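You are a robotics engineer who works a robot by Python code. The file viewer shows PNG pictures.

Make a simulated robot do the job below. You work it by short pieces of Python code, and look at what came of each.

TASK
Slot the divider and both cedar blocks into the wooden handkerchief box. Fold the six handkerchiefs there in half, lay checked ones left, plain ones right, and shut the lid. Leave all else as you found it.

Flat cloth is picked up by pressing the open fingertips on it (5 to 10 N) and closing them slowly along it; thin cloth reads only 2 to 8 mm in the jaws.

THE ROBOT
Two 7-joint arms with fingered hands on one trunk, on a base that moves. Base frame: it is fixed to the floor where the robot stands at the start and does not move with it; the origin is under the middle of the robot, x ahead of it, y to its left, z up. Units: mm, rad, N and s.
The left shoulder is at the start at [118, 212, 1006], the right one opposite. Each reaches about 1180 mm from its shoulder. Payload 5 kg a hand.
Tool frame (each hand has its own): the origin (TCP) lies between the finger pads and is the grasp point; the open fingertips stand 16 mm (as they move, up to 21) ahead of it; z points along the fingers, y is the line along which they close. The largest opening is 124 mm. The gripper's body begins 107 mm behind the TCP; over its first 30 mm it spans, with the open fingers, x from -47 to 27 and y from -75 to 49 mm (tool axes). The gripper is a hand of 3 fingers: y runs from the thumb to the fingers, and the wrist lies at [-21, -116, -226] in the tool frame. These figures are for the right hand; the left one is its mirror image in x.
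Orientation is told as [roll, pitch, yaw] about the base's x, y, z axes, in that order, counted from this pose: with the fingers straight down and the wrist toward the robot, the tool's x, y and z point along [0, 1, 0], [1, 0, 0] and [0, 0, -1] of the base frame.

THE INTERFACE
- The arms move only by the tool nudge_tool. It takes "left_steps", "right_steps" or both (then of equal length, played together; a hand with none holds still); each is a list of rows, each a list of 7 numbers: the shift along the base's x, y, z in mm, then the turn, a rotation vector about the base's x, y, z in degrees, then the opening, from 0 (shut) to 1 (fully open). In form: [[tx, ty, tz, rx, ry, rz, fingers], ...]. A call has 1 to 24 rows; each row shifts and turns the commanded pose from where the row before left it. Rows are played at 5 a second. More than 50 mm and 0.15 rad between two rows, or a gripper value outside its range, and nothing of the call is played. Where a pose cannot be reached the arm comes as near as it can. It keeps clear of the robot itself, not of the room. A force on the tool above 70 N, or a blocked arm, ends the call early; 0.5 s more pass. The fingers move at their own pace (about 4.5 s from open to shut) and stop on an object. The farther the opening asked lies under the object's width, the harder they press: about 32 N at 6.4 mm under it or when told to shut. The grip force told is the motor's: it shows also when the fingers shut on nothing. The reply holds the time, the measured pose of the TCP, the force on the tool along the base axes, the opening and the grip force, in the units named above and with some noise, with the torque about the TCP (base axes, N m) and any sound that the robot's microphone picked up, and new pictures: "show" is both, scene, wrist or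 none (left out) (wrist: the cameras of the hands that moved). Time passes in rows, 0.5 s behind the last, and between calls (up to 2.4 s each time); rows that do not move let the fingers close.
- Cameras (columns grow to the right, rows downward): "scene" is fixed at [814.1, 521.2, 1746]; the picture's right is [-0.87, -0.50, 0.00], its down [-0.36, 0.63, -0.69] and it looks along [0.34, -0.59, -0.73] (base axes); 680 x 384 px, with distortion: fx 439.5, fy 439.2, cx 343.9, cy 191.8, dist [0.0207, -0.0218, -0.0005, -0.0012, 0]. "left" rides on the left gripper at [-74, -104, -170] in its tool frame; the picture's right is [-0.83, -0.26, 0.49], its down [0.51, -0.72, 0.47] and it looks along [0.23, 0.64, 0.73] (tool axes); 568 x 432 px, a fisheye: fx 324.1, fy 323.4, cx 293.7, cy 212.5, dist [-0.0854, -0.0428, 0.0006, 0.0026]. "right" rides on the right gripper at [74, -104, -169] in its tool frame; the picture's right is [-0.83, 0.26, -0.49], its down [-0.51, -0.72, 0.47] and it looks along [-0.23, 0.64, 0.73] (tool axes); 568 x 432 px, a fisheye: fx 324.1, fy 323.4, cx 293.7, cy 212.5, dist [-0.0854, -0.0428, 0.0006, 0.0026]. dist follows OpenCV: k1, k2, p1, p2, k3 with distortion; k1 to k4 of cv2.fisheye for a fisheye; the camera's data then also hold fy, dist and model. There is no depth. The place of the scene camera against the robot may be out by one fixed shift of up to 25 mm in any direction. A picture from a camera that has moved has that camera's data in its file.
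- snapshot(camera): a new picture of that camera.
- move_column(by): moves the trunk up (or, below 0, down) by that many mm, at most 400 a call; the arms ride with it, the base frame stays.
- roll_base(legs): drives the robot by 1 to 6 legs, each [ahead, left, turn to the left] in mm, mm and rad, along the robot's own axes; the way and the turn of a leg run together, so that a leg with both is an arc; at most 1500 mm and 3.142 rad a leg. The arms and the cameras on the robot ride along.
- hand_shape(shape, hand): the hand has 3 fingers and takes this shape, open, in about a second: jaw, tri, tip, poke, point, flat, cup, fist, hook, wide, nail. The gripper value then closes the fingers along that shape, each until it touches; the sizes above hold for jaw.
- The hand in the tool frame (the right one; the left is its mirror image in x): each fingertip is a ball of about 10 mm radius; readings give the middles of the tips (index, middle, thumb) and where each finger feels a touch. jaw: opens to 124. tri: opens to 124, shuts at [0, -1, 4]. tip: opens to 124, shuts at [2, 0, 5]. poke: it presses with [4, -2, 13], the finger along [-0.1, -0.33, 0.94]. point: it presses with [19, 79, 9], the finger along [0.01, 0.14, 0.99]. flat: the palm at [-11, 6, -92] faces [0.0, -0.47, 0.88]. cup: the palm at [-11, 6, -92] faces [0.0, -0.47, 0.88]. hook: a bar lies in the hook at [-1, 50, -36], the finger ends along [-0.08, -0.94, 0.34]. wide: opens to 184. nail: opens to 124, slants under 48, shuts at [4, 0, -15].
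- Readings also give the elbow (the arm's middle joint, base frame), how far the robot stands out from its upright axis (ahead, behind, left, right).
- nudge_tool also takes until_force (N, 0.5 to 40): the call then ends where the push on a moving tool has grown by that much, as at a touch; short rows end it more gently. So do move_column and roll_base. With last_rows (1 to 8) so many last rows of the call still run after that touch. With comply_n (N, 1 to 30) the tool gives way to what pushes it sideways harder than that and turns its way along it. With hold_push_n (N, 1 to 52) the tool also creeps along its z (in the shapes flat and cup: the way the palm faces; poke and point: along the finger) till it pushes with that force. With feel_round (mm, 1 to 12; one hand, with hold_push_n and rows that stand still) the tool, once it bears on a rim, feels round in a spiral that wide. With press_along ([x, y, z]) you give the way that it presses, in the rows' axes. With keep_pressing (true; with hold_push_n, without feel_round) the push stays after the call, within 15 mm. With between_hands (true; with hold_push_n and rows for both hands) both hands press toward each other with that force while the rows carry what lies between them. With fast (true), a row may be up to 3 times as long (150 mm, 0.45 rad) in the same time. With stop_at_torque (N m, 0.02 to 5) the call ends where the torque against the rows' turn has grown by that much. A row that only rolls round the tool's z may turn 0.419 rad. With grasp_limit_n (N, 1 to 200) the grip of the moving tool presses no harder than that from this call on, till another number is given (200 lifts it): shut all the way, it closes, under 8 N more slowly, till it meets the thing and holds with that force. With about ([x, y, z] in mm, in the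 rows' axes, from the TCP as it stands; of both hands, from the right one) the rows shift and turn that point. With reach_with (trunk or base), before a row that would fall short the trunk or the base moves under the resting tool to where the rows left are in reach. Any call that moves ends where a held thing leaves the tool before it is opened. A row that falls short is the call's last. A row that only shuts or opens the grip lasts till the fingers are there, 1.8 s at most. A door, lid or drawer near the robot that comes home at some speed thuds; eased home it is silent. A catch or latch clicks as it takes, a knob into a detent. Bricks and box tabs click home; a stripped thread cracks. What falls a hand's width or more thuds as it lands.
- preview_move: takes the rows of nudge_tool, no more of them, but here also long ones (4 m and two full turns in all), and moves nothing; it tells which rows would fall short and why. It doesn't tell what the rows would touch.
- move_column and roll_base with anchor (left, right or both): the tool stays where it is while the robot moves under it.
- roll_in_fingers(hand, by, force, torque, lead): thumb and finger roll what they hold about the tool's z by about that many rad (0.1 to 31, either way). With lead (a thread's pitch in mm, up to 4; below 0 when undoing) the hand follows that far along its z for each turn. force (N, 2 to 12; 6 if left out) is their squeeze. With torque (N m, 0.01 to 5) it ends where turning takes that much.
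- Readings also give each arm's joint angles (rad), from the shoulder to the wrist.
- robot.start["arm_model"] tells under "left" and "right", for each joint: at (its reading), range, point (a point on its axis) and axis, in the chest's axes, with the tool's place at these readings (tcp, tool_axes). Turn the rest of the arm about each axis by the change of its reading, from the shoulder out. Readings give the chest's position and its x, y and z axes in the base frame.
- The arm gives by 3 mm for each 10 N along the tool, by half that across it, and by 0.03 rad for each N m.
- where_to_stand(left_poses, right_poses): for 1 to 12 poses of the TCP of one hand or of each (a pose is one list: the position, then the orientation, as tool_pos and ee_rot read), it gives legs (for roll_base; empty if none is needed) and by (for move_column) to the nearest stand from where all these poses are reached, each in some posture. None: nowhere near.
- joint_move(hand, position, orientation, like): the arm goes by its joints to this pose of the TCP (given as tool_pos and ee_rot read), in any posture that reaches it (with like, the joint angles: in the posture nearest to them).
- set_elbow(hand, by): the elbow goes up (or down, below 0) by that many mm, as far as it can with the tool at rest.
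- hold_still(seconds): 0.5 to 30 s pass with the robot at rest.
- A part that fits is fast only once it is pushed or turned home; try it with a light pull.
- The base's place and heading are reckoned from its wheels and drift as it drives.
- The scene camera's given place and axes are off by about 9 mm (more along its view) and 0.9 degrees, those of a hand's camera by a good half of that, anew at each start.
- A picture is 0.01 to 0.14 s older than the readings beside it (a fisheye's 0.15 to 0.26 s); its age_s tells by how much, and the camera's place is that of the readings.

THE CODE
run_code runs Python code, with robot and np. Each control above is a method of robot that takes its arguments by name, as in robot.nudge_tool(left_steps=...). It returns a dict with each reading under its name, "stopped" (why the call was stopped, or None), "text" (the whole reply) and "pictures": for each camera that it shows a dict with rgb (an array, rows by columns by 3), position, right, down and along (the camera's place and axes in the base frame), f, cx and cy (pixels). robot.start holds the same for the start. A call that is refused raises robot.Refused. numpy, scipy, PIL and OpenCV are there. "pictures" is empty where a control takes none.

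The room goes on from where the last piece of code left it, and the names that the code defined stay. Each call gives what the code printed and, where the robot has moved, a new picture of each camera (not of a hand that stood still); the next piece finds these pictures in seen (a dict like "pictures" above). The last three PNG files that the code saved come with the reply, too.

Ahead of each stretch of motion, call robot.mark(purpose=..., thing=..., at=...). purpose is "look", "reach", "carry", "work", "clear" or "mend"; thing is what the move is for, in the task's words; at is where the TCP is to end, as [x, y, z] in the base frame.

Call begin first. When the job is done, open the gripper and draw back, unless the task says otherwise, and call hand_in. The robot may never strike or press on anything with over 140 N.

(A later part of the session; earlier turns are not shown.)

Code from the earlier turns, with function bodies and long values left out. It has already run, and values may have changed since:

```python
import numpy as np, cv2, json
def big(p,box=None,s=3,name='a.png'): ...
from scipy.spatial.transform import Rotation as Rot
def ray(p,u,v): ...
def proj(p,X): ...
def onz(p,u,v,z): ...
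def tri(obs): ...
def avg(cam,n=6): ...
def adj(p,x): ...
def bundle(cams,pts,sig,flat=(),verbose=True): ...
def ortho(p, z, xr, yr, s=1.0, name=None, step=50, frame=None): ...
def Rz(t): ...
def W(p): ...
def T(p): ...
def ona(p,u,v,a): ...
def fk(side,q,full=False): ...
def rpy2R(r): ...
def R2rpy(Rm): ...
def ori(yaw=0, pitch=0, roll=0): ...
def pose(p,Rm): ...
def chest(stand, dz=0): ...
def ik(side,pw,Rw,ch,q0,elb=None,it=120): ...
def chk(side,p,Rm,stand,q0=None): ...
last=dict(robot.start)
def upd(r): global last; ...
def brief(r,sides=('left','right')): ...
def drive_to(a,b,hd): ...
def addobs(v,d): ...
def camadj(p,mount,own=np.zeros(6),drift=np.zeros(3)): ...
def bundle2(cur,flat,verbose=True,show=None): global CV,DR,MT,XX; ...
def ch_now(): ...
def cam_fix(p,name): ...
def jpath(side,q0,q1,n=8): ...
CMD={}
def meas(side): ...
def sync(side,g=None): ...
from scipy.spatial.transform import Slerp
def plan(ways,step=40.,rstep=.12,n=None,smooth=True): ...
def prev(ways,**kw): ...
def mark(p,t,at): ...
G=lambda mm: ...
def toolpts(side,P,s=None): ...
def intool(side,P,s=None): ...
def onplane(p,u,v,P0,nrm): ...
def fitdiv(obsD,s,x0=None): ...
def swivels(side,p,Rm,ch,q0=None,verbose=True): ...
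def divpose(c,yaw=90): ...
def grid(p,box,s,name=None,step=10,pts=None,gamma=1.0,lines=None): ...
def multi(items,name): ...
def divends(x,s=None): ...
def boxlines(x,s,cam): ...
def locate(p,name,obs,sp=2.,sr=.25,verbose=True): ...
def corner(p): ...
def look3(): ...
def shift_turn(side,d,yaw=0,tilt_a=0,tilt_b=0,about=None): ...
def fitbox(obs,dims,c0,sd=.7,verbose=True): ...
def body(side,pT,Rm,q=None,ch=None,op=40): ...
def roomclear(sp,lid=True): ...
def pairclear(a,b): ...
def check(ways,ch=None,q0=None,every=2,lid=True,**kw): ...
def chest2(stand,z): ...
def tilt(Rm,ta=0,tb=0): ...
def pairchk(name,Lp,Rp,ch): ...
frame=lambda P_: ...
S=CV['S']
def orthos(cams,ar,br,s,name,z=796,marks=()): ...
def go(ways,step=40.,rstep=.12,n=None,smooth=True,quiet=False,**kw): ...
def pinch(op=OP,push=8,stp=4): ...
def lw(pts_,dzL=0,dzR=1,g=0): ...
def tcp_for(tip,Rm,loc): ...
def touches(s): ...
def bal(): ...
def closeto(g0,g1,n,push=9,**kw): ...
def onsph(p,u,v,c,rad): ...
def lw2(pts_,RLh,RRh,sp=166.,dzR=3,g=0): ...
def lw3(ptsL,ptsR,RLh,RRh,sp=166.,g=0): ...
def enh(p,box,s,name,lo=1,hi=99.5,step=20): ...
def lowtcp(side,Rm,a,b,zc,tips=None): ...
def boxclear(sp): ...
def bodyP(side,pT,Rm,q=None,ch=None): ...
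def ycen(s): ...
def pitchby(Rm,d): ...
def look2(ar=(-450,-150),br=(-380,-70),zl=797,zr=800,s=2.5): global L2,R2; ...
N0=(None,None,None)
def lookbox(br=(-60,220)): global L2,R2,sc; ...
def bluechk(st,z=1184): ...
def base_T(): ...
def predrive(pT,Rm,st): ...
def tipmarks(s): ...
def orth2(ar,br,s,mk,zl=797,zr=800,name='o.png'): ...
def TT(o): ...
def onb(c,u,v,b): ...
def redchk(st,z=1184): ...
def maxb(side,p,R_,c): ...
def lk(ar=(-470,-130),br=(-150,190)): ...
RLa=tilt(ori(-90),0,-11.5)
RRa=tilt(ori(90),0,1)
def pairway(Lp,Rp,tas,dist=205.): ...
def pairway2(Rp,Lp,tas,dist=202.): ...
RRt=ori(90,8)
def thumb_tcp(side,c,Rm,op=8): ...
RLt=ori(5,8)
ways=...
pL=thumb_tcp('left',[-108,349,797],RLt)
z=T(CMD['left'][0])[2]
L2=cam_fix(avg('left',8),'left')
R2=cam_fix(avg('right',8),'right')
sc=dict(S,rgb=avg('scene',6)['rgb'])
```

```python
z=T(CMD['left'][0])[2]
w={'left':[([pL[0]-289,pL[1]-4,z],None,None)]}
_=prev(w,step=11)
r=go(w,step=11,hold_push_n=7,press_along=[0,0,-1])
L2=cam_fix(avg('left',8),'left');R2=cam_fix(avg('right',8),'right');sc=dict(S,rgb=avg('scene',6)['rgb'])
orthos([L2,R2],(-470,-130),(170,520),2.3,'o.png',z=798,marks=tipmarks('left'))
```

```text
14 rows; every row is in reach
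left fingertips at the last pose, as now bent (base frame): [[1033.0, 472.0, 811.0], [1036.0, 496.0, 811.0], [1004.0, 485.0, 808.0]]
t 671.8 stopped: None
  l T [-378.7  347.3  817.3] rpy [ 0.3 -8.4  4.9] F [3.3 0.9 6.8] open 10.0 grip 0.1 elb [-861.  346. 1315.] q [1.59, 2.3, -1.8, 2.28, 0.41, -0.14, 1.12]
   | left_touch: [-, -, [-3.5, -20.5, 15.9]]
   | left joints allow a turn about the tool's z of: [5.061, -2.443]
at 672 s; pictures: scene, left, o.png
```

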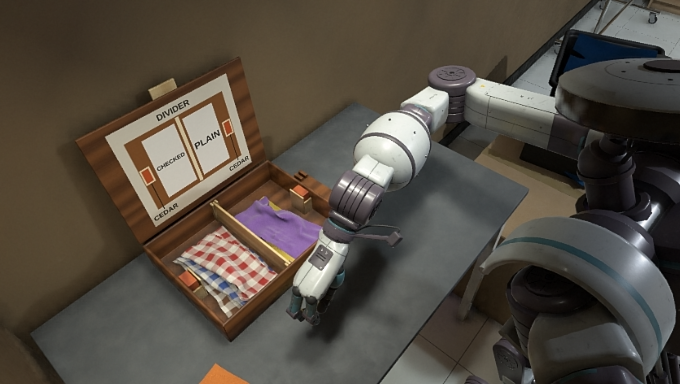

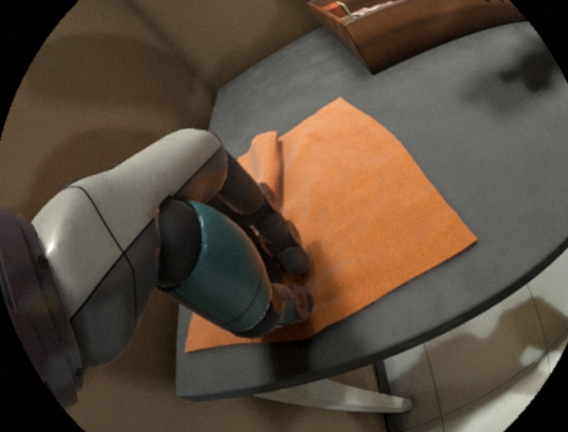

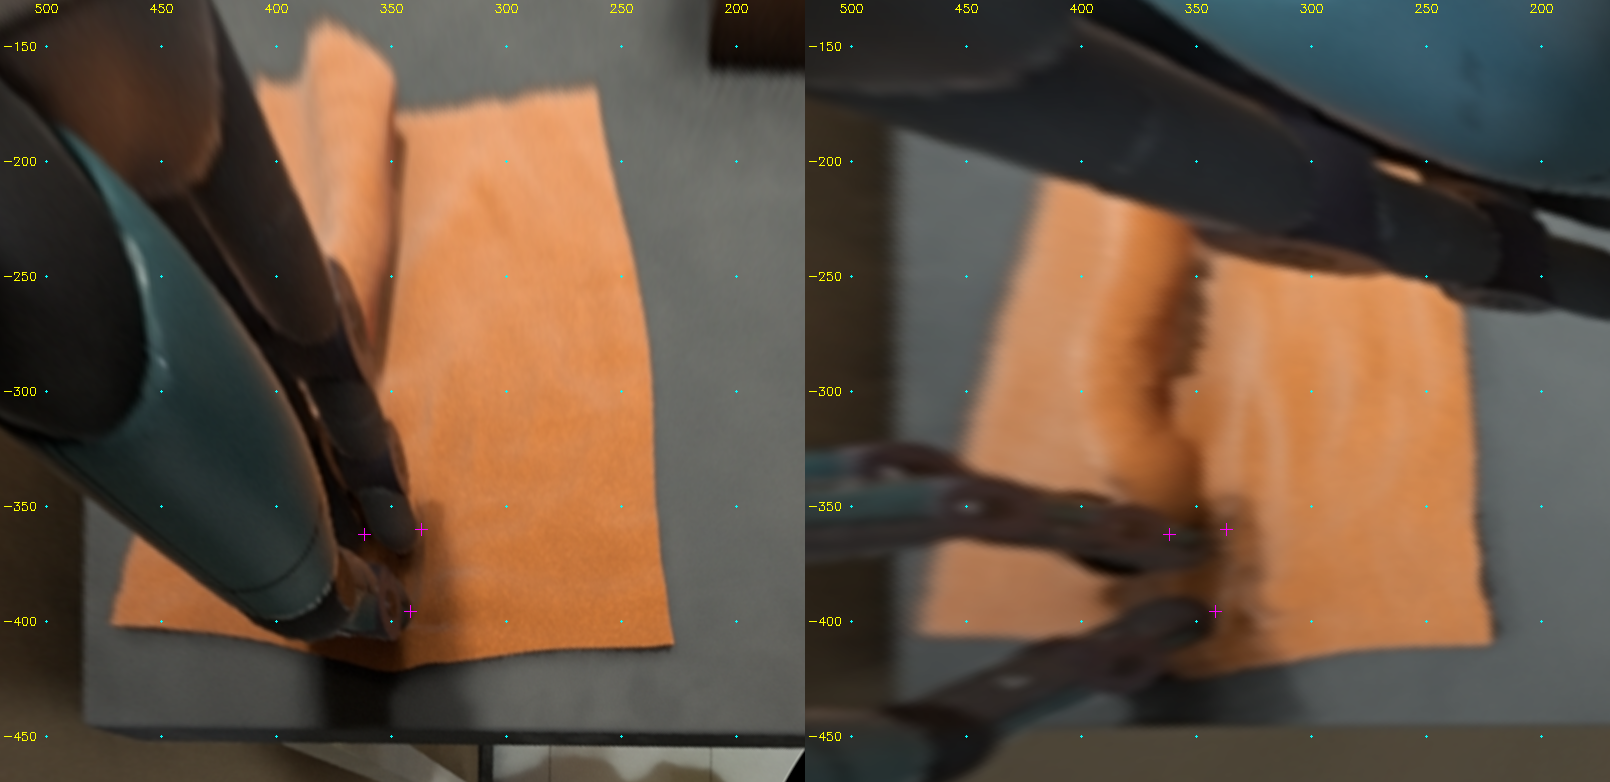

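```python
pR=thumb_tcp('right',[-293,262,800],RRt);print(pR)
ways={'left':[([-377,347,850],None,None),([-250,345,915],ori(0,6),None),([-130,290,930],ori(-40,3),None),([-80,195,935],ori(-78,0),G(40))],
      'right':[([-290,72,915],None,None),([-291,100,908],None,None),([-290,195,880],None,None),(pR+[0,0,25],None,None)]}
_=prev(ways,step=30);check(ways,step=30,every=1)
```

```text
[-289.   278.6  818.5]
19 rows; every row is in reach
left fingertips at the last pose, as now bent (base frame): [[1278.0, 259.0, 929.0], [1302.0, 260.0, 929.0], [1287.0, 290.0, 931.0]]
right fingertips at the last pose, as now bent (base frame): [[1090.0, 413.0, 840.0], [1115.0, 408.0, 840.0], [1094.0, 383.0, 837.0]]
0 (221, 2, 1) l e0 elb[-855, 340, 1338] {} | r e0 elb[-207, -513, 1093] {}
1 (215, 2, 1) l e0 elb[-851, 334, 1355] {} | r e0 elb[-207, -512, 1093] {}
2 (207, 2, 1) l e0 elb[-834, 333, 1376] {} | r e0 elb[-207, -509, 1093] {}
3 (198, 2, 1) l e0 elb[-804, 335, 1396] {} | r e0 elb[-207, -505, 1092] {}
4 (180, 11, 2) l e0 elb[-768, 338, 1415] {} | r e0 elb[-207, -499, 1091] {}
5 (162, 11, 2) l e0 elb[-731, 338, 1430] {} | r e0 elb[-207, -492, 1090] {}
6 (148, 11, 2) l e0 elb[-700, 337, 1441] {} | r e0 elb[-207, -484, 1089] {}
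7 (145, 11, 2) l e0 elb[-659, 330, 1456] {} | r e0 elb[-207, -473, 1087] {}
8 (137, 11, 7) l e0 elb[-621, 323, 1465] {} | r e0 elb[-208, -459, 1085] {}
9 (127, 11, 7) l e0 elb[-588, 317, 1469] {} | r e0 elb[-209, -442, 1083] {}
10 (117, 11, 7) l e0 elb[-558, 311, 1470] {} | r e0 elb[-211, -424, 1080] {}
11 (110, 11, 7) l e0 elb[-533, 306, 1468] {} | r e0 elb[-214, -407, 1077] {}
12 (106, 11, 7) l e0 elb[-511, 301, 1465] {} | r e0 elb[-217, -391, 1075] {}
13 (103, 11, 7) l e0 elb[-494, 296, 1463] {} | r e0 elb[-221, -377, 1072] {}
14 (103, 11, 7) l e0 elb[-477, 290, 1460] {} | r e0 elb[-225, -363, 1070] {}
15 (105, 11, 7) l e0 elb[-460, 284, 1458] {} | r e0 elb[-229, -349, 1067] {}
16 (106, 11, 8) l e0 elb[-443, 277, 1455] {} | r e0 elb[-234, -336, 1064] {}
17 (108, 11, 8) l e0 elb[-427, 269, 1453] {} | r e0 elb[-239, -323, 1061] {}
18 (104, 11, 10) l e0 elb[-412, 259, 1452] {} | r e0 elb[-245, -310, 1058] {}
at 672 s; pictures: scene
```

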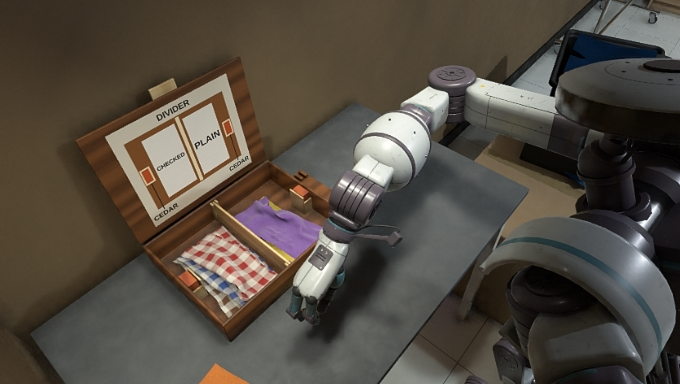

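```python
ways={'left':[([-372,347,845],None,None),([-280,349,868],ori(5,8),None),([-150,340,880],ori(0,8),None),([-90,280,915],ori(-30,5),None),([-60,190,935],ori(-75,0),G(40))],
      'right':[([-290,72,915],None,None),([-291,85,912],None,None),([-291,130,900],None,None),([-290,205,878],None,None),(pR+[0,0,25],None,None)]}
_=prev(ways,step=30);check(ways,step=30,every=2)
mark('reach','orange plain handkerchief',pR)
r=go({s:ways[s][:3] for s in ways},step=30)
check({s:ways[s][3:] for s in ways},step=30,every=1)
```

```text
23 rows; every row is in reach
left fingertips at the last pose, as now bent (base frame): [[1297.0, 251.0, 929.0], [1321.0, 252.0, 930.0], [1305.0, 281.0, 931.0]]
right fingertips at the last pose, as now bent (base frame): [[1090.0, 413.0, 840.0], [1115.0, 409.0, 840.0], [1094.0, 383.0, 837.0]]
0 (220, 2, 1) l e0 elb[-854, 341, 1336] {} | r e0 elb[-207, -513, 1093] {}
2 (208, 2, 1) l e0 elb[-836, 342, 1355] {} | r e0 elb[-207, -510, 1093] {}
4 (169, 11, 2) l e0 elb[-791, 359, 1359] {} | r e0 elb[-207, -503, 1092] {}
6 (133, 11, 2) l e0 elb[-740, 373, 1363] {} | r e0 elb[-207, -493, 1090] {}
8 (101, 11, 2) l e0 elb[-681, 381, 1366] {} | r e0 elb[-207, -475, 1088] {}
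10 (78, 11, 2) l e0 elb[-634, 379, 1373] {} | r e0 elb[-208, -454, 1084] {}
12 (71, 11, 7) l e0 elb[-555, 341, 1428] {} | r e0 elb[-211, -426, 1081] {}
14 (67, 11, 7) l e0 elb[-497, 302, 1457] {} | r e0 elb[-216, -395, 1076] {}
16 (75, 11, 7) l e0 elb[-461, 277, 1466] {} | r e0 elb[-223, -369, 1072] {}
18 (85, 11, 8) l e0 elb[-431, 256, 1469] {} | r e0 elb[-230, -347, 1067] {}
20 (99, 11, 8) l e0 elb[-403, 237, 1468] {} | r e0 elb[-237, -327, 1063] {}
22 (104, 11, 10) l e0 elb[-378, 218, 1465] {} | r e0 elb[-245, -310, 1058] {}
t 675.1 stopped: None
  l T [-148.3  338.3  879. ] rpy [ 0.1 -8.2  0.5] F [-0.5  0.2  0.2] open 7.8 grip 0.0 elb [-640.  384. 1363.] q [0.86, 2.05, -0.93, 2.03, 0.83, -0.16, 1.09]
  r T [-290.3  130.2  899.9] rpy [ 0.2 -8.4 89.9] F [ 0.5 -0.5  0.9] open 6.5 grip 0.1 elb [-210. -455. 1078.] q [1.92, -0.06, -1.55, 1.82, 1.19, -0.88, 0.28]
   | left joints allow a turn about the tool's z of: [6.283, -2.443]
   | right joints allow a turn about the tool's z of: [1.92, -1.745]
0 (72, 11, 7) l e0 elb[-595, 361, 1404] {} | r e0 elb[-210, -438, 1078] {}
1 (66, 11, 7) l e0 elb[-552, 336, 1434] {} | r e0 elb[-212, -422, 1076] {}
2 (65, 11, 7) l e0 elb[-517, 314, 1452] {} | r e0 elb[-215, -408, 1074] {}
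3 (67, 11, 7) l e0 elb[-490, 295, 1462] {} | r e0 elb[-217, -394, 1072] {}
4 (70, 11, 7) l e0 elb[-470, 281, 1468] {} | r e0 elb[-220, -381, 1070] {}
5 (75, 11, 7) l e0 elb[-453, 269, 1471] {} | r e0 elb[-224, -369, 1068] {}
6 (81, 11, 7) l e0 elb[-437, 258, 1473] {} | r e0 elb[-227, -358, 1066] {}
7 (85, 11, 8) l e0 elb[-423, 247, 1473] {} | r e0 elb[-230, -347, 1064] {}
8 (91, 11, 8) l e0 elb[-409, 237, 1473] {} | r e0 elb[-234, -337, 1062] {}
9 (99, 11, 8) l e0 elb[-396, 227, 1472] {} | r e0 elb[-238, -327, 1059] {}
10 (103, 11, 10) l e0 elb[-384, 218, 1471] {} | r e0 elb[-242, -318, 1057] {}
11 (104, 11, 10) l e0 elb[-371, 208, 1469] {} | r e0 elb[-245, -310, 1055] {}
at 675 s; pictures: scene, right, left
```

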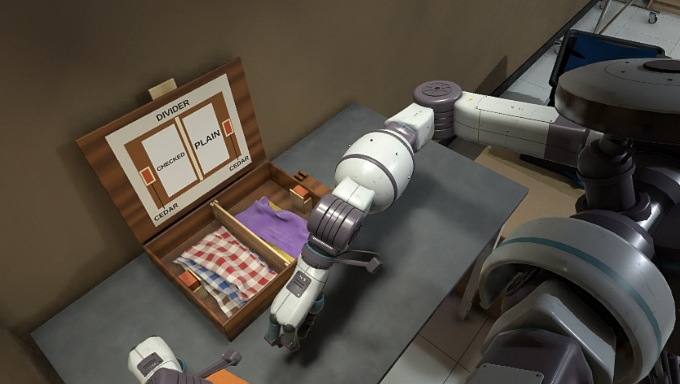

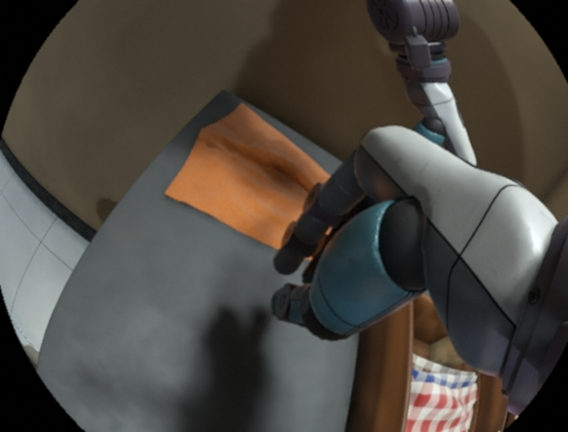

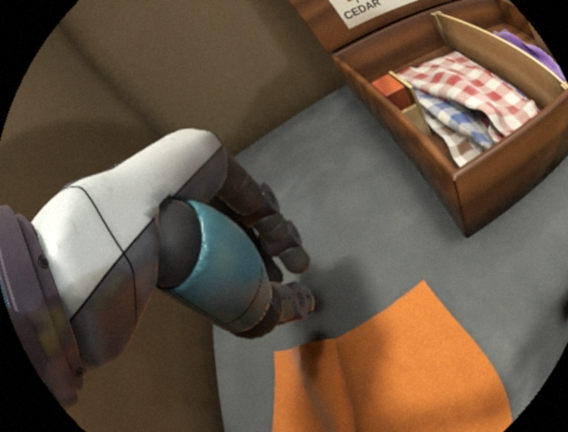

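```python
rng=np.array([j['range'] for j in robot.start['arm_model']['left']['joints']]) if 'joints' in robot.start['arm_model']['left'] else None
print(robot.start['arm_model']['left'].keys(), rng)
def chain(side,wps,q0,p0,R0,step=25):
    ch=ch_now();q=np.array(q0,float);p=np.array(p0);Rm=R0
    for pT,Rn in wps:
        pn=W(pT);n=int(max(np.linalg.norm(pn-p)/step,np.linalg.norm(Rot.from_matrix(Rn@Rm.T).as_rotvec())/.1,1))+1
        sl=Slerp([0,1],Rot.from_matrix([Rm,Rn]));em=0
        for s in np.linspace(0,1,n+1)[1:]:
            q,e,Pj=ik(side,p+(pn-p)*s,sl(s).as_matrix(),ch,q);em=max(em,e)
        sp=body(side,pT,Rn,q,ch,20)
        print(np.round(pT),'err %.1f'%em,'q',q.round(2),'elb',sp[17][0].round(),{k:v for k,v in roomclear(sp).items() if v[0]<40})
        p,Rm=pn,Rn
wps=[([-90,280,915],ori(-30,5)),([-60,190,935],ori(-75,0)),([-195,20,815],tilt(ori(-90),0,-5)),([-195,0,1030],RLa),([105,-40,1030],RLa),([105,-5,950],RLa),([105,-115,835],tilt(RLa,4))]
chain('left',wps,last['left_joint angles'],CMD['left'][0],CMD['left'][1])
```

```text
dict_keys(['at', 'range', 'point', 'axis', 'slides', 'tcp', 'tool_axes']) None
[-90 280 915] err 0.1 q [ 0.2  2.4 -0.6  1.8  0.8  0.5  1.1] elb [-472.  284. 1466.] {}
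[-60 190 935] err 0.0 q [-0.1  2.5 -0.3  1.6  0.4  0.9  1. ] elb [-373.  211. 1468.] {}
[-195   20  815] err 0.0 q [-0.1  2.4 -0.2  2.1  0.4  0.4  0.7] elb [-371.  243. 1433.] {}
[-195    0 1030] err 0.0 q [ 0.4  2.5 -0.2  2.2  0.2  0.6  1.1] elb [-534.  224. 1547.] {}
[ 105  -40 1030] err 0.0 q [-0.2  2.5  0.3  1.4  0.   0.9  1.4] elb [-312.  178. 1432.] {}
[105  -5 950] err 0.0 q [-0.3  2.5  0.3  1.4 -0.   0.8  1.3] elb [-298.  201. 1387.] {}
[ 105 -115  835] err 0.0 q [-0.6  2.5  0.6  1.5 -0.3  0.6  1.6] elb [-241.  169. 1310.] {'lid': (33, 10)}
at 675 s; pictures: none, as the robot has not moved
```

```python
mark('reach','orange plain handkerchief',[-60,190,935])
r=upd(robot.set_elbow(hand='left',by=-130));brief(r,['left'])
chain('left',wps,last['left_joint angles'],CMD['left'][0],CMD['left'][1])
w={s:ways[s][3:] for s in ways}
check(w,step=30,every=2)
```

```text
t 677.8 stopped: None
  l T [-148.3  338.2  878.9] rpy [ 0.2 -8.2  0.4] F [-0.4  0.4  0.5] open 7.8 grip 0.1 elb [-710.  415. 1231.] q [1.68, 1.91, -1.45, 2.03, 1.21, -0.49, 0.48]
[-90 280 915] err 0.0 q [ 1.7  1.7 -1.3  1.8  1.9 -0.7 -0.5] elb [-630.  423. 1197.] {'left': (12, 17)}
[-60 190 935] err 0.0 q [ 1.8  1.4 -1.2  1.6  2.1 -1.3 -1.1] elb [-502.  402. 1154.] {'left': (33, 17)}
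[-195   20  815] err 0.0 q [ 1.6  1.5 -1.4  2.1  1.9 -0.9 -1.1] elb [-527.  409. 1143.] {'left': (26, 17)}
[-195    0 1030] err 0.0 q [ 1.9  1.5 -1.1  2.2  2.  -1.1 -0.8] elb [-538.  412. 1175.] {'left': (23, 17)}
[ 105  -40 1030] err 0.0 q [ 2.   0.9 -1.2  1.4  1.9 -1.3 -1.1] elb [-298.  277. 1144.] {}
[105  -5 950] err 0.0 q [ 1.9  1.  -1.2  1.4  1.9 -1.2 -1.2] elb [-318.  293. 1115.] {}
[ 105 -115  835] err 0.0 q [ 1.8  0.8 -1.3  1.5  1.7 -1.1 -1. ] elb [-280.  242. 1072.] {'lid': (33, 10)}
0 (72, 11, 7) l e0 elb[-695, 417, 1231] {'left': (18, 17)} | r e0 elb[-210, -438, 1082] {}
2 (65, 11, 7) l e0 elb[-663, 421, 1215] {'left': (14, 17)} | r e0 elb[-214, -408, 1078] {}
4 (70, 11, 7) l e0 elb[-630, 423, 1198] {'left': (12, 17)} | r e0 elb[-220, -381, 1074] {}
6 (81, 11, 7) l e0 elb[-597, 421, 1184] {'left': (14, 17)} | r e0 elb[-227, -358, 1069] {}
8 (91, 11, 8) l e0 elb[-560, 416, 1171] {'left': (19, 17)} | r e0 elb[-234, -337, 1065] {}
10 (103, 11, 10) l e0 elb[-521, 408, 1159] {'left': (27, 17)} | r e0 elb[-241, -318, 1060] {}
11 (104, 11, 10) l e0 elb[-502, 402, 1153] {'left': (33, 17)} | r e0 elb[-245, -310, 1058] {}
at 678 s; pictures: scene
```

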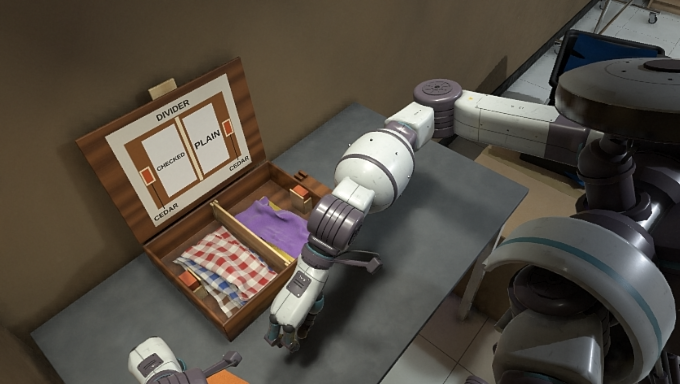

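```python
mark('reach','orange plain handkerchief',pR)
r=go(w,step=28)
L2=cam_fix(avg('left',8),'left');R2=cam_fix(avg('right',8),'right');sc=dict(S,rgb=avg('scene',6)['rgb'])
orthos([L2,R2],(-470,-130),(170,520),2.3,'o.png',z=799,marks=tipmarks('right'))
```

```text
t 680.6 stopped: None
  l T [-58.2 188.7 934.2] rpy [  0.2  -0.3 -74.9] F [-0.1 -0.   0. ] open 38.8 grip 0.2 elb [-502.  403. 1151.] q [1.76, 1.43, -1.19, 1.65, 2.09, -1.26, -1.1]
  r T [-288.5  279.2  843.1] rpy [ 0.3 -8.3 89.9] F [ 0.5 -0.5  0.6] open 6.5 grip 0.0 elb [-245. -310. 1055.] q [1.85, -0.37, -1.62, 1.41, 1.19, -0.8, 0.18]
   | left joints allow a turn about the tool's z of: [2.269, -3.665]
   | right joints allow a turn about the tool's z of: [0.698, -0.349]
at 681 s; pictures: scene, right, left, o.png
```

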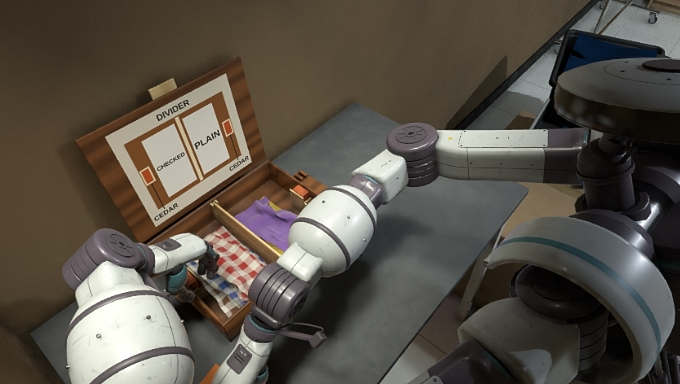

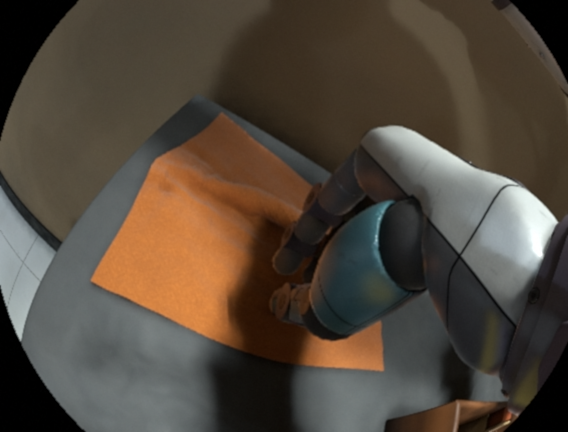

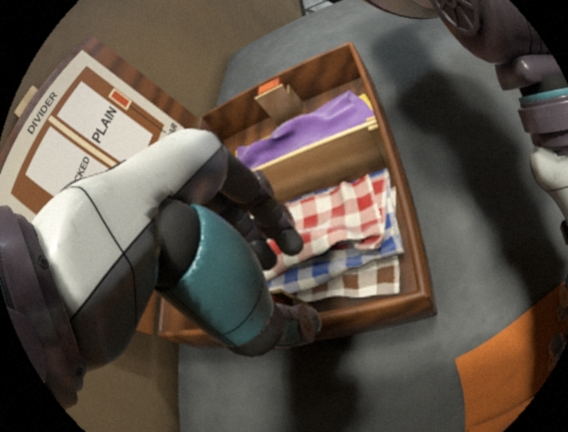

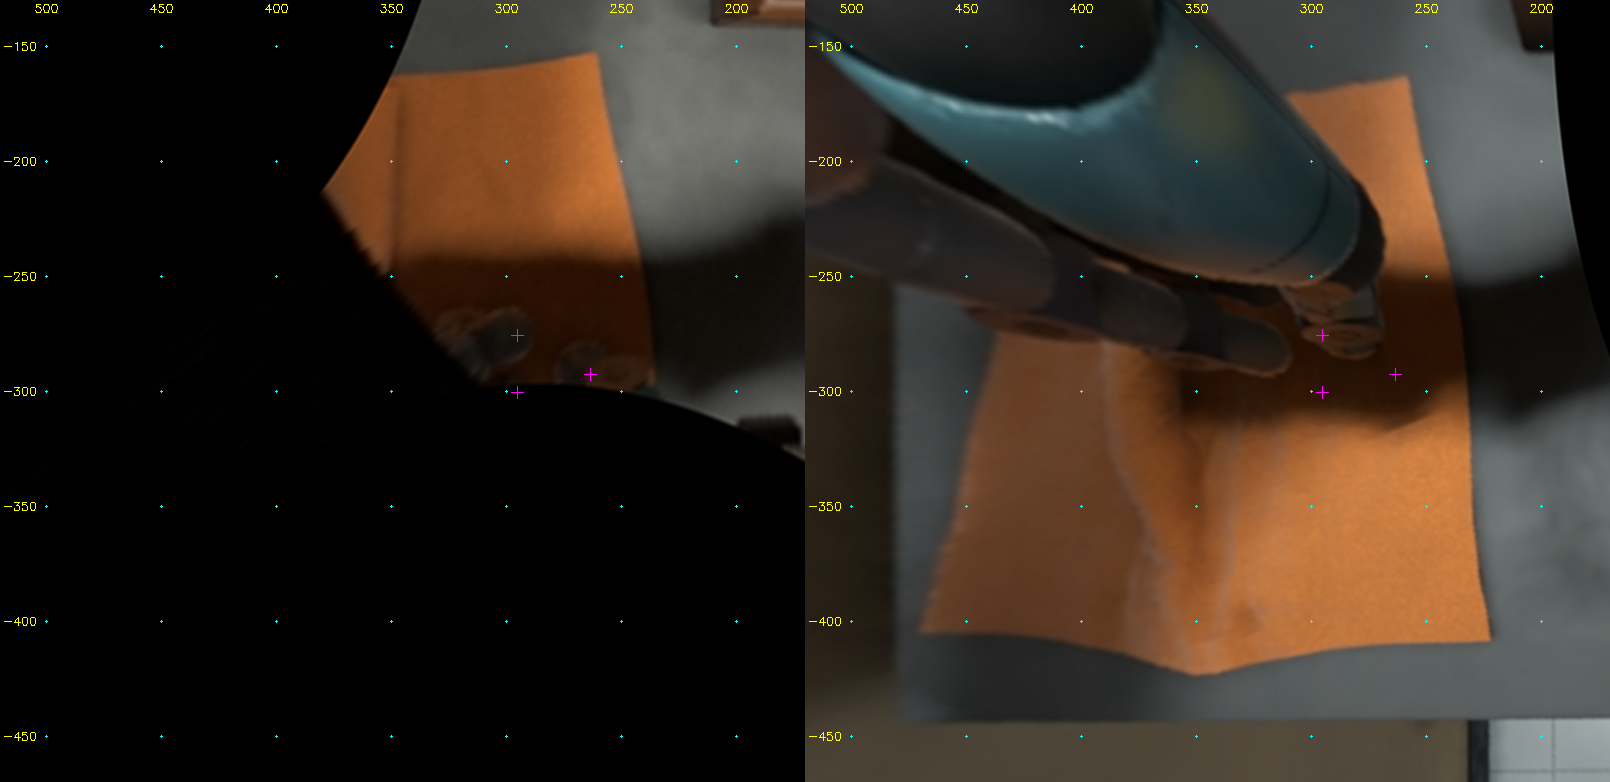

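```python
pR=thumb_tcp('right',[-284,263,800],RRt)
r=go({'right':[(pR+[0,0,1.5],None,None)]},step=9,quiet=True)
r=go({'right':[N0]},n=[4],hold_push_n=7,press_along=[0,0,-1],quiet=True)
bal()
z=T(CMD['right'][0])[2]
mark('carry','orange plain handkerchief',[-295,-40,z])
r=go({'right':[([-292,220,z],None,None),([-294,100,z],None,None)]},step=11,hold_push_n=7,press_along=[0,0,-1])
L2=cam_fix(avg('left',8),'left');R2=cam_fix(avg('right',8),'right');sc=dict(S,rgb=avg('scene',6)['rgb'])
orthos([sc,L2,R2],(-470,-130),(20,370),1.7,'o.png',z=799,marks=tipmarks('right'))
```

```text
left F [ 0.  -0.3 -0. ] load centre y nan [False, False, False] open 38.8  [[-8.6, 29.2, 4.7], [14.7, 30.2, 4.3], [0.6, -30.6, 4.1]]
right F [-0.6 -0.8 -6.5] load centre y -18 [False, False, True] open 7.8  [[9.7, 13.5, 6.2], [-16.2, 13.7, 4.6], [-0.2, -14.8, 3.4]]
t 686.5 stopped: None
  r T [-293.7  101.8  820.4] rpy [ 0.2 -8.7 89.8] F [0.4 3.  6.1] open 8.2 grip 0.1 elb [-232. -487. 1000.] q [1.75, 0.01, -1.58, 1.85, 1.06, -0.87, 0.22]
   | right_touch: [-, -, [5.3, -20.1, 16.6]]
   | right joints allow a turn about the tool's z of: [2.269, -2.094]
at 686 s; pictures: scene, right, o.png
```

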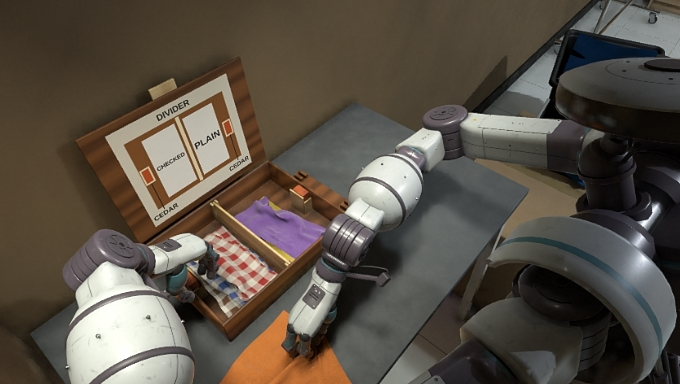

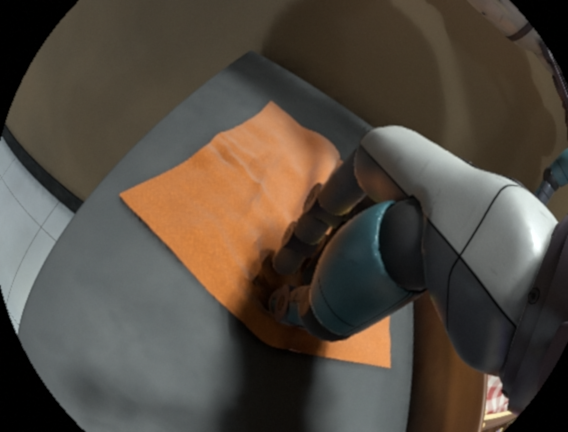

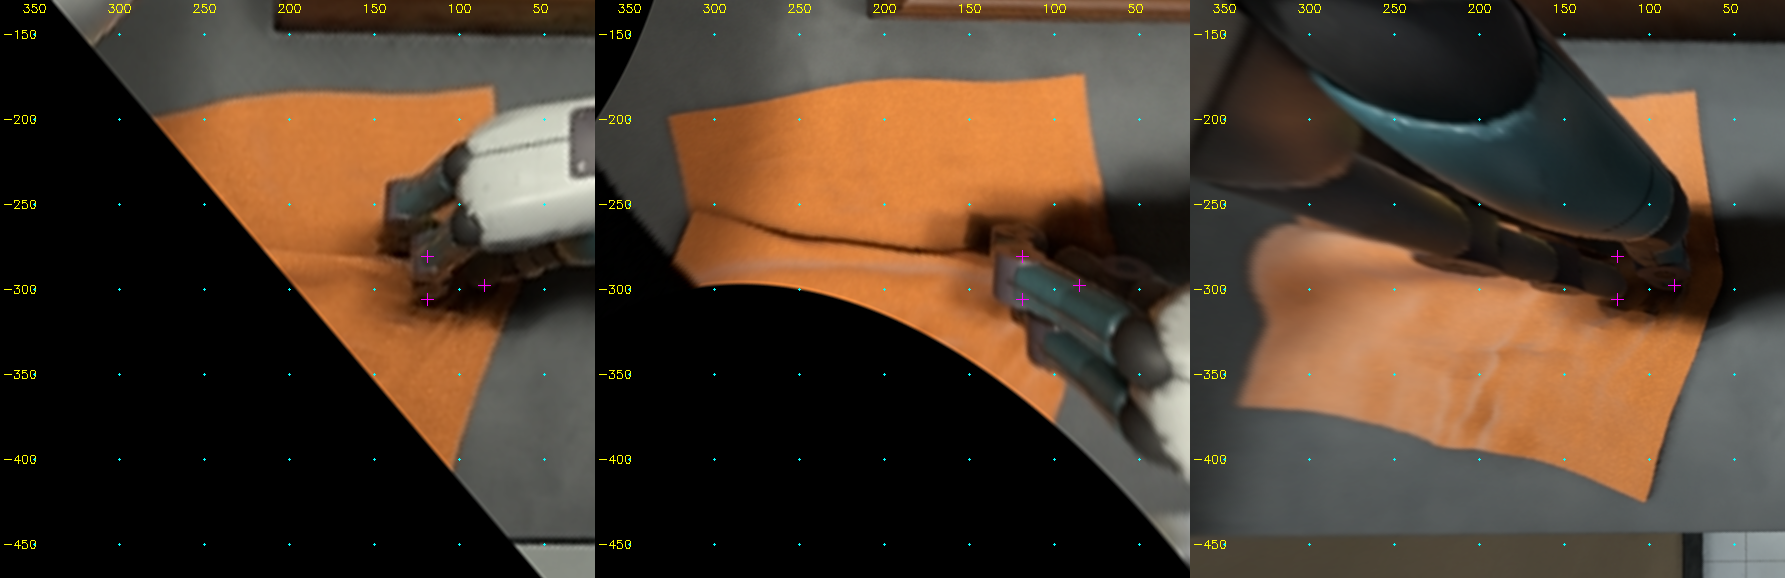

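```python
print(last['t'])
L2=cam_fix(avg('left',8),'left');R2=cam_fix(avg('right',8),'right')
orthos([L2,R2],(-470,-130),(30,380),2.4,'o.png',z=799,marks=tipmarks('right'))
for yaw,pit in ((-60,8),(-45,8),(-75,-8),(-60,-8)):
    Rm=ori(yaw,pit);loc=[-4,-19,16] if pit>0 else [-12,14.5,16]
    p1=tcp_for([-345,305,797],Rm,loc);p2=tcp_for([-420,288,797],Rm,loc)
    print(yaw,pit)
    chain('left',[([-230,270,905],Rm),(p1,Rm),(p2,Rm),([-300,250,870],ori(-80)),([-205,200,815],tilt(ori(-90),0,-5)),([-200,150,1030],RLa)],last['left_joint angles'],CMD['left'][0],CMD['left'][1])
print('right');chain('right',[([-400,200,850],ori(90)),([-410,215,818],ori(90,-3)),([-400,150,1030],RRa)],last['right_joint angles'],CMD['right'][0],CMD['right'][1])
```

```text
686.5
-60 8
[-230  270  905] err 0.0 q [ 1.7  1.9 -1.4  1.9  2.4 -0.9 -1.3] elb [-713.  415. 1225.] {'left': (20, 17)}
[-333.  293.  815.] err 0.0 q [ 1.8  2.  -1.7  2.   2.5 -0.8 -1.6] elb [-775.  400. 1236.] {'left': (8, 10)}
[-408.  276.  815.] err 0.0 q [ 1.8  2.2 -1.8  2.1  2.5 -0.8 -1.7] elb [-837.  374. 1257.] {'left': (25, 10)}
[-300  250  870] err 0.0 q [ 1.7  1.9 -1.4  2.   2.3 -1.1 -1.5] elb [-716.  413. 1239.] {'left': (22, 17)}
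[-205  200  815] err 0.0 q [ 1.6  1.7 -1.4  1.9  2.2 -1.  -1.6] elb [-609.  422. 1185.] {'left': (13, 17)}
[-200  150 1030] err 0.0 q [ 1.8  1.7 -1.1  2.1  2.2 -1.3 -1.2] elb [-635.  422. 1200.] {'left': (13, 17)}
-45 8
[-230  270  905] err 0.0 q [ 1.7  2.  -1.5  2.   2.3 -0.7 -1.1] elb [-743.  408. 1236.] {'left': (27, 17)}
[-330.  296.  815.] err 0.0 q [ 1.8  2.1 -1.8  2.   2.4 -0.7 -1.4] elb [-808.  390. 1232.] {'left': (24, 10)}
[-405.  279.  815.] err 0.0 q [ 1.8  2.3 -1.8  2.1  2.4 -0.7 -1.4] elb [-873.  357. 1247.] {}
[-300  250  870] err 0.0 q [ 1.8  1.9 -1.5  2.   2.2 -1.1 -1.5] elb [-720.  414. 1225.] {'left': (21, 17)}
[-205  200  815] err 0.0 q [ 1.7  1.7 -1.5  1.9  2.2 -1.1 -1.6] elb [-610.  422. 1181.] {'left': (13, 17)}
[-200  150 1030] err 0.0 q [ 1.9  1.7 -1.2  2.1  2.2 -1.3 -1.2] elb [-634.  423. 1193.] {'left': (12, 17)}
-75 -8
[-230  270  905] err 0.0 q [ 1.8  1.8 -1.3  1.9  2.1 -1.2 -1.2] elb [-664.  421. 1209.] {'left': (14, 17)}
[-337.  320.  815.] err 0.0 q [ 1.7  2.  -1.6  2.   2.1 -1.  -1.5] elb [-741.  409. 1237.] {'left': (25, 15)}
[-412.  303.  815.] err 0.0 q [ 1.7  2.1 -1.6  2.1  2.1 -1.  -1.5] elb [-803.  386. 1263.] {}
[-300  250  870] err 0.0 q [ 1.8  1.9 -1.5  2.   2.2 -1.1 -1.5] elb [-721.  414. 1224.] {'left': (21, 17)}
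[-205  200  815] err 0.0 q [ 1.7  1.7 -1.5  1.9  2.2 -1.1 -1.6] elb [-610.  422. 1181.] {'left': (13, 17)}
[-200  150 1030] err 0.0 q [ 1.9  1.7 -1.2  2.1  2.2 -1.3 -1.2] elb [-634.  423. 1193.] {'left': (12, 17)}
-60 -8
[-230  270  905] err 0.0 q [ 1.7  1.8 -1.4  2.   2.  -1.1 -0.9] elb [-685.  419. 1217.] {'left': (16, 17)}
[-341.  322.  815.] err 0.0 q [ 1.7  2.  -1.6  2.   2.1 -0.9 -1.2] elb [-765.  402. 1243.] {'left': (29, 14)}
[-416.  305.  815.] err 0.0 q [ 1.7  2.2 -1.7  2.1  2.1 -0.9 -1.3] elb [-827.  376. 1267.] {}
[-300  250  870] err 0.0 q [ 1.8  1.9 -1.5  2.   2.2 -1.1 -1.4] elb [-722.  414. 1217.] {'left': (21, 17)}
[-205  200  815] err 0.0 q [ 1.8  1.7 -1.6  1.9  2.2 -1.1 -1.5] elb [-611.  422. 1179.] {'left': (13, 17)}
[-200  150 1030] err 0.0 q [ 2.   1.7 -1.3  2.1  2.2 -1.3 -1.2] elb [-633.  423. 1190.] {'left': (12, 17)}
right
[-400  200  850] err 0.0 q [ 1.8 -0.3 -1.6  1.8  1.  -1.1  0.4] elb [-244. -336. 1032.] {}
[-410  215  818] err 0.0 q [ 1.8 -0.4 -1.6  1.7  1.  -1.1  0.4] elb [-255. -311. 1025.] {}
[-400  150 1030] err 0.0 q [ 2.  -0.3 -1.3  1.9  1.2 -1.3  0.5] elb [-218. -357. 1119.] {}
at 686 s; pictures: o.png
```

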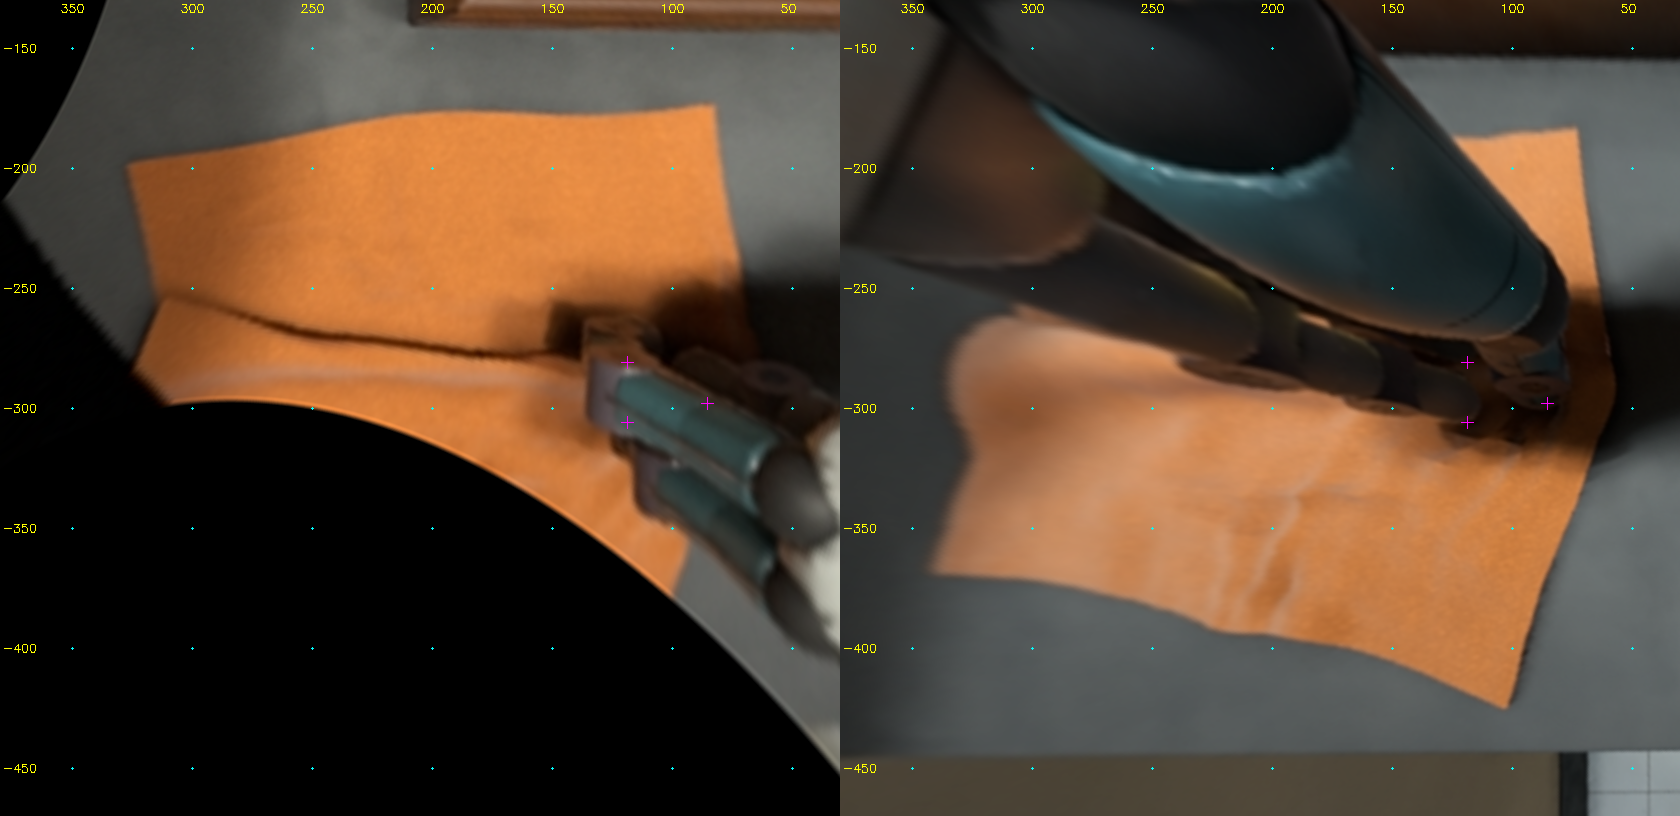

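```python
print(last['t'])
RLd=ori(-60,-8,0);loc=[-12,14.5,16]
p1=tcp_for([-352,300,797],RLd,loc);print(p1)
w={'left':[([-210,255,915],ori(-68,-4),G(8)),(p1+[15,0,45],RLd,G(8)),(p1+[0,0,18],None,None)]}
_=prev(w,step=28);check(w,step=28,every=2)
mark('reach','orange plain handkerchief',p1)
r=go(w,step=[28,26,14])
L2=cam_fix(avg('left',8),'left');R2=cam_fix(avg('right',8),'right')
orthos([L2,R2],(-470,-130),(30,380),2.4,'o.png',z=799,marks=tipmarks('left'))
```

```text
686.5
[-347.7  316.5  814.9]
14 rows; every row is in reach
left fingertips at the last pose, as now bent (base frame): [[1047.0, 414.0, 824.0], [1070.0, 421.0, 823.0], [1035.0, 473.0, 832.0]]
0 (167, 1, 7) l e0 elb[-531, 410, 1163] {'left': (25, 17)} | r e0 elb[-232, -487, 1002] {}
2 (131, 1, 7) l e0 elb[-586, 420, 1181] {'left': (15, 17)} | r e0 elb[-232, -487, 1002] {}
4 (107, 1, 7) l e0 elb[-638, 423, 1199] {'left': (12, 17)} | r e0 elb[-232, -487, 1002] {}
6 (95, 1, 2) l e0 elb[-685, 419, 1216] {'left': (16, 17)} | r e0 elb[-232, -487, 1002] {}
8 (99, 1, 2) l e0 elb[-731, 411, 1234] {'left': (24, 17)} | r e0 elb[-232, -487, 1002] {}
10 (113, 2, 2) l e0 elb[-763, 402, 1246] {'left': (32, 15)} | r e0 elb[-232, -487, 1002] {}
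12 (114, 2, 2) l e0 elb[-776, 397, 1252] {'left': (33, 14)} | r e0 elb[-232, -487, 1002] {}
13 (114, 2, 2) l e0 elb[-776, 397, 1251] {'left': (34, 15)} | r e0 elb[-232, -487, 1002] {}
t 690.0 stopped: None
  l T [-346.4  315.3  831.6] rpy [  0.5   7.4 -59.7] F [0.1 0.4 0.3] open 10.2 grip 0.1 elb [-777.  397. 1252.] q [1.7, 2.06, -1.58, 2.05, 2.11, -0.9, -1.25]
   | right_touch: [-, -, [5.1, -19.6, 16.0]]
   | left joints allow a turn about the tool's z of: [2.443, -0.698]
at 690 s; pictures: scene, left, o.png
```

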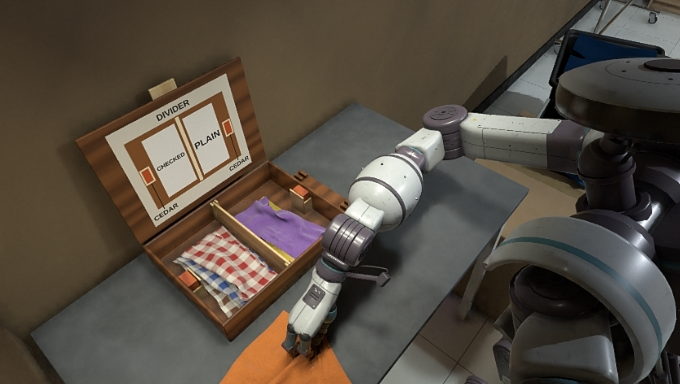

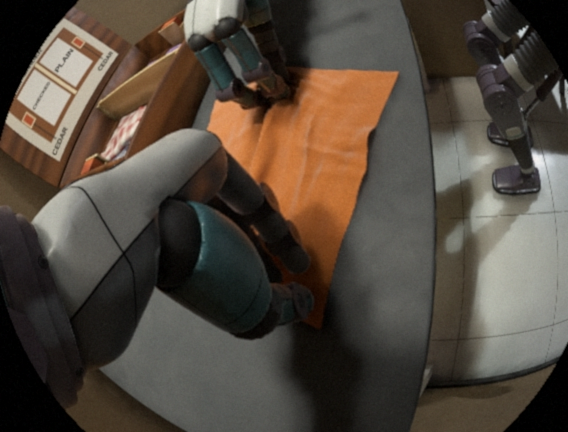

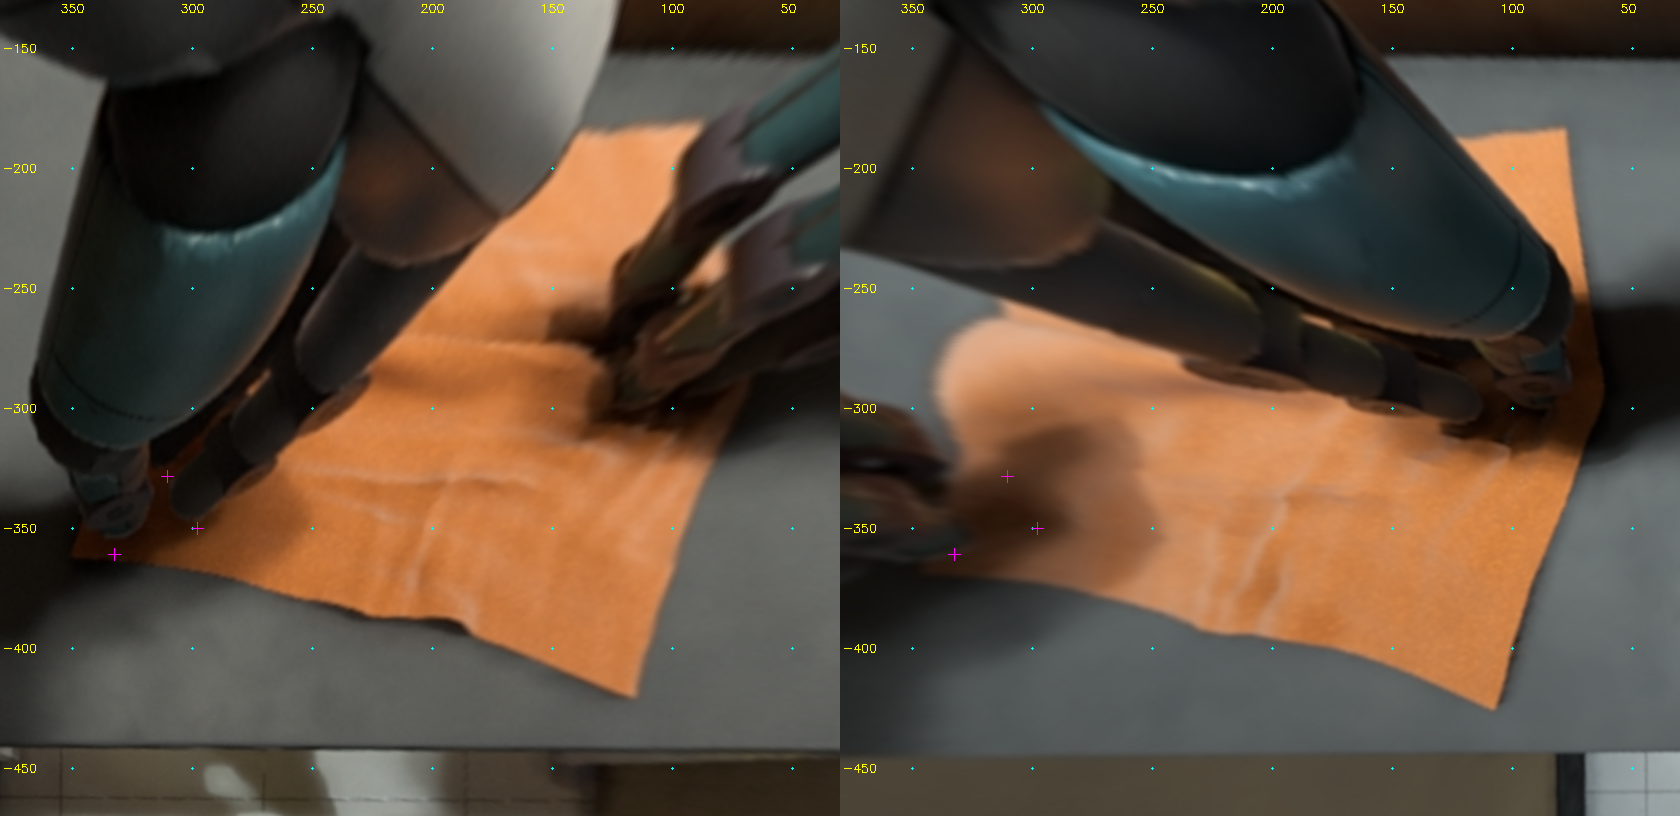

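```python
def arc(th): return tcp_for([-297-219*np.sin(np.radians(th)),95+219*np.cos(np.radians(th)),797],RLd,loc)
p1=arc(12.8)
r=go({'left':[(p1+[0,0,1.5],None,None)]},step=8,quiet=True)
r=go({'left':[N0]},n=[4],hold_push_n=7,press_along=[0,0,-1],quiet=True)
bal()
z=T(CMD['left'][0])[2]
mark('work','orange plain handkerchief',arc(31.5))
r=go({'left':[(np.r_[arc(t)[:2],z],None,None) for t in (22,31.5)]},step=8,hold_push_n=7,press_along=[0,0,-1])
L2=cam_fix(avg('left',8),'left');R2=cam_fix(avg('right',8),'right');sc=dict(S,rgb=avg('scene',6)['rgb'])
orthos([L2,R2],(-470,-130),(30,380),2.4,'o.png',z=799,marks=tipmarks('left'))
```

```text
left F [-2.2  0.3 -5.9] load centre y 15 [True, False, False] open 9.0  [[-8.5, 11.6, 4.7], [15.2, 13.9, 4.7], [-0.1, -14.5, 3.7]]
right F [-0.1  2.1 -4.3] load centre y -17 [False, False, True] open 9.1  [[9.7, 13.5, 6.2], [-16.2, 13.7, 4.6], [0.3, -15.0, 2.4]]
t 694.4 stopped: None
  l T [-404.6  297.1  815.9] rpy [  0.6   7.3 -59.6] F [4.3 2.6 9.1] open 8.6 grip 0.1 elb [-818.  379. 1272.] q [1.68, 2.16, -1.66, 2.15, 2.1, -0.82, -1.31]
   | left_touch: [[-14.5, 13.2, 15.9], -, -]
   | right_touch: [-, -, [4.5, -18.7, 16.5]]
   | left joints allow a turn about the tool's z of: [2.618, -0.524]
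at 694 s; pictures: scene, left, o.png
```

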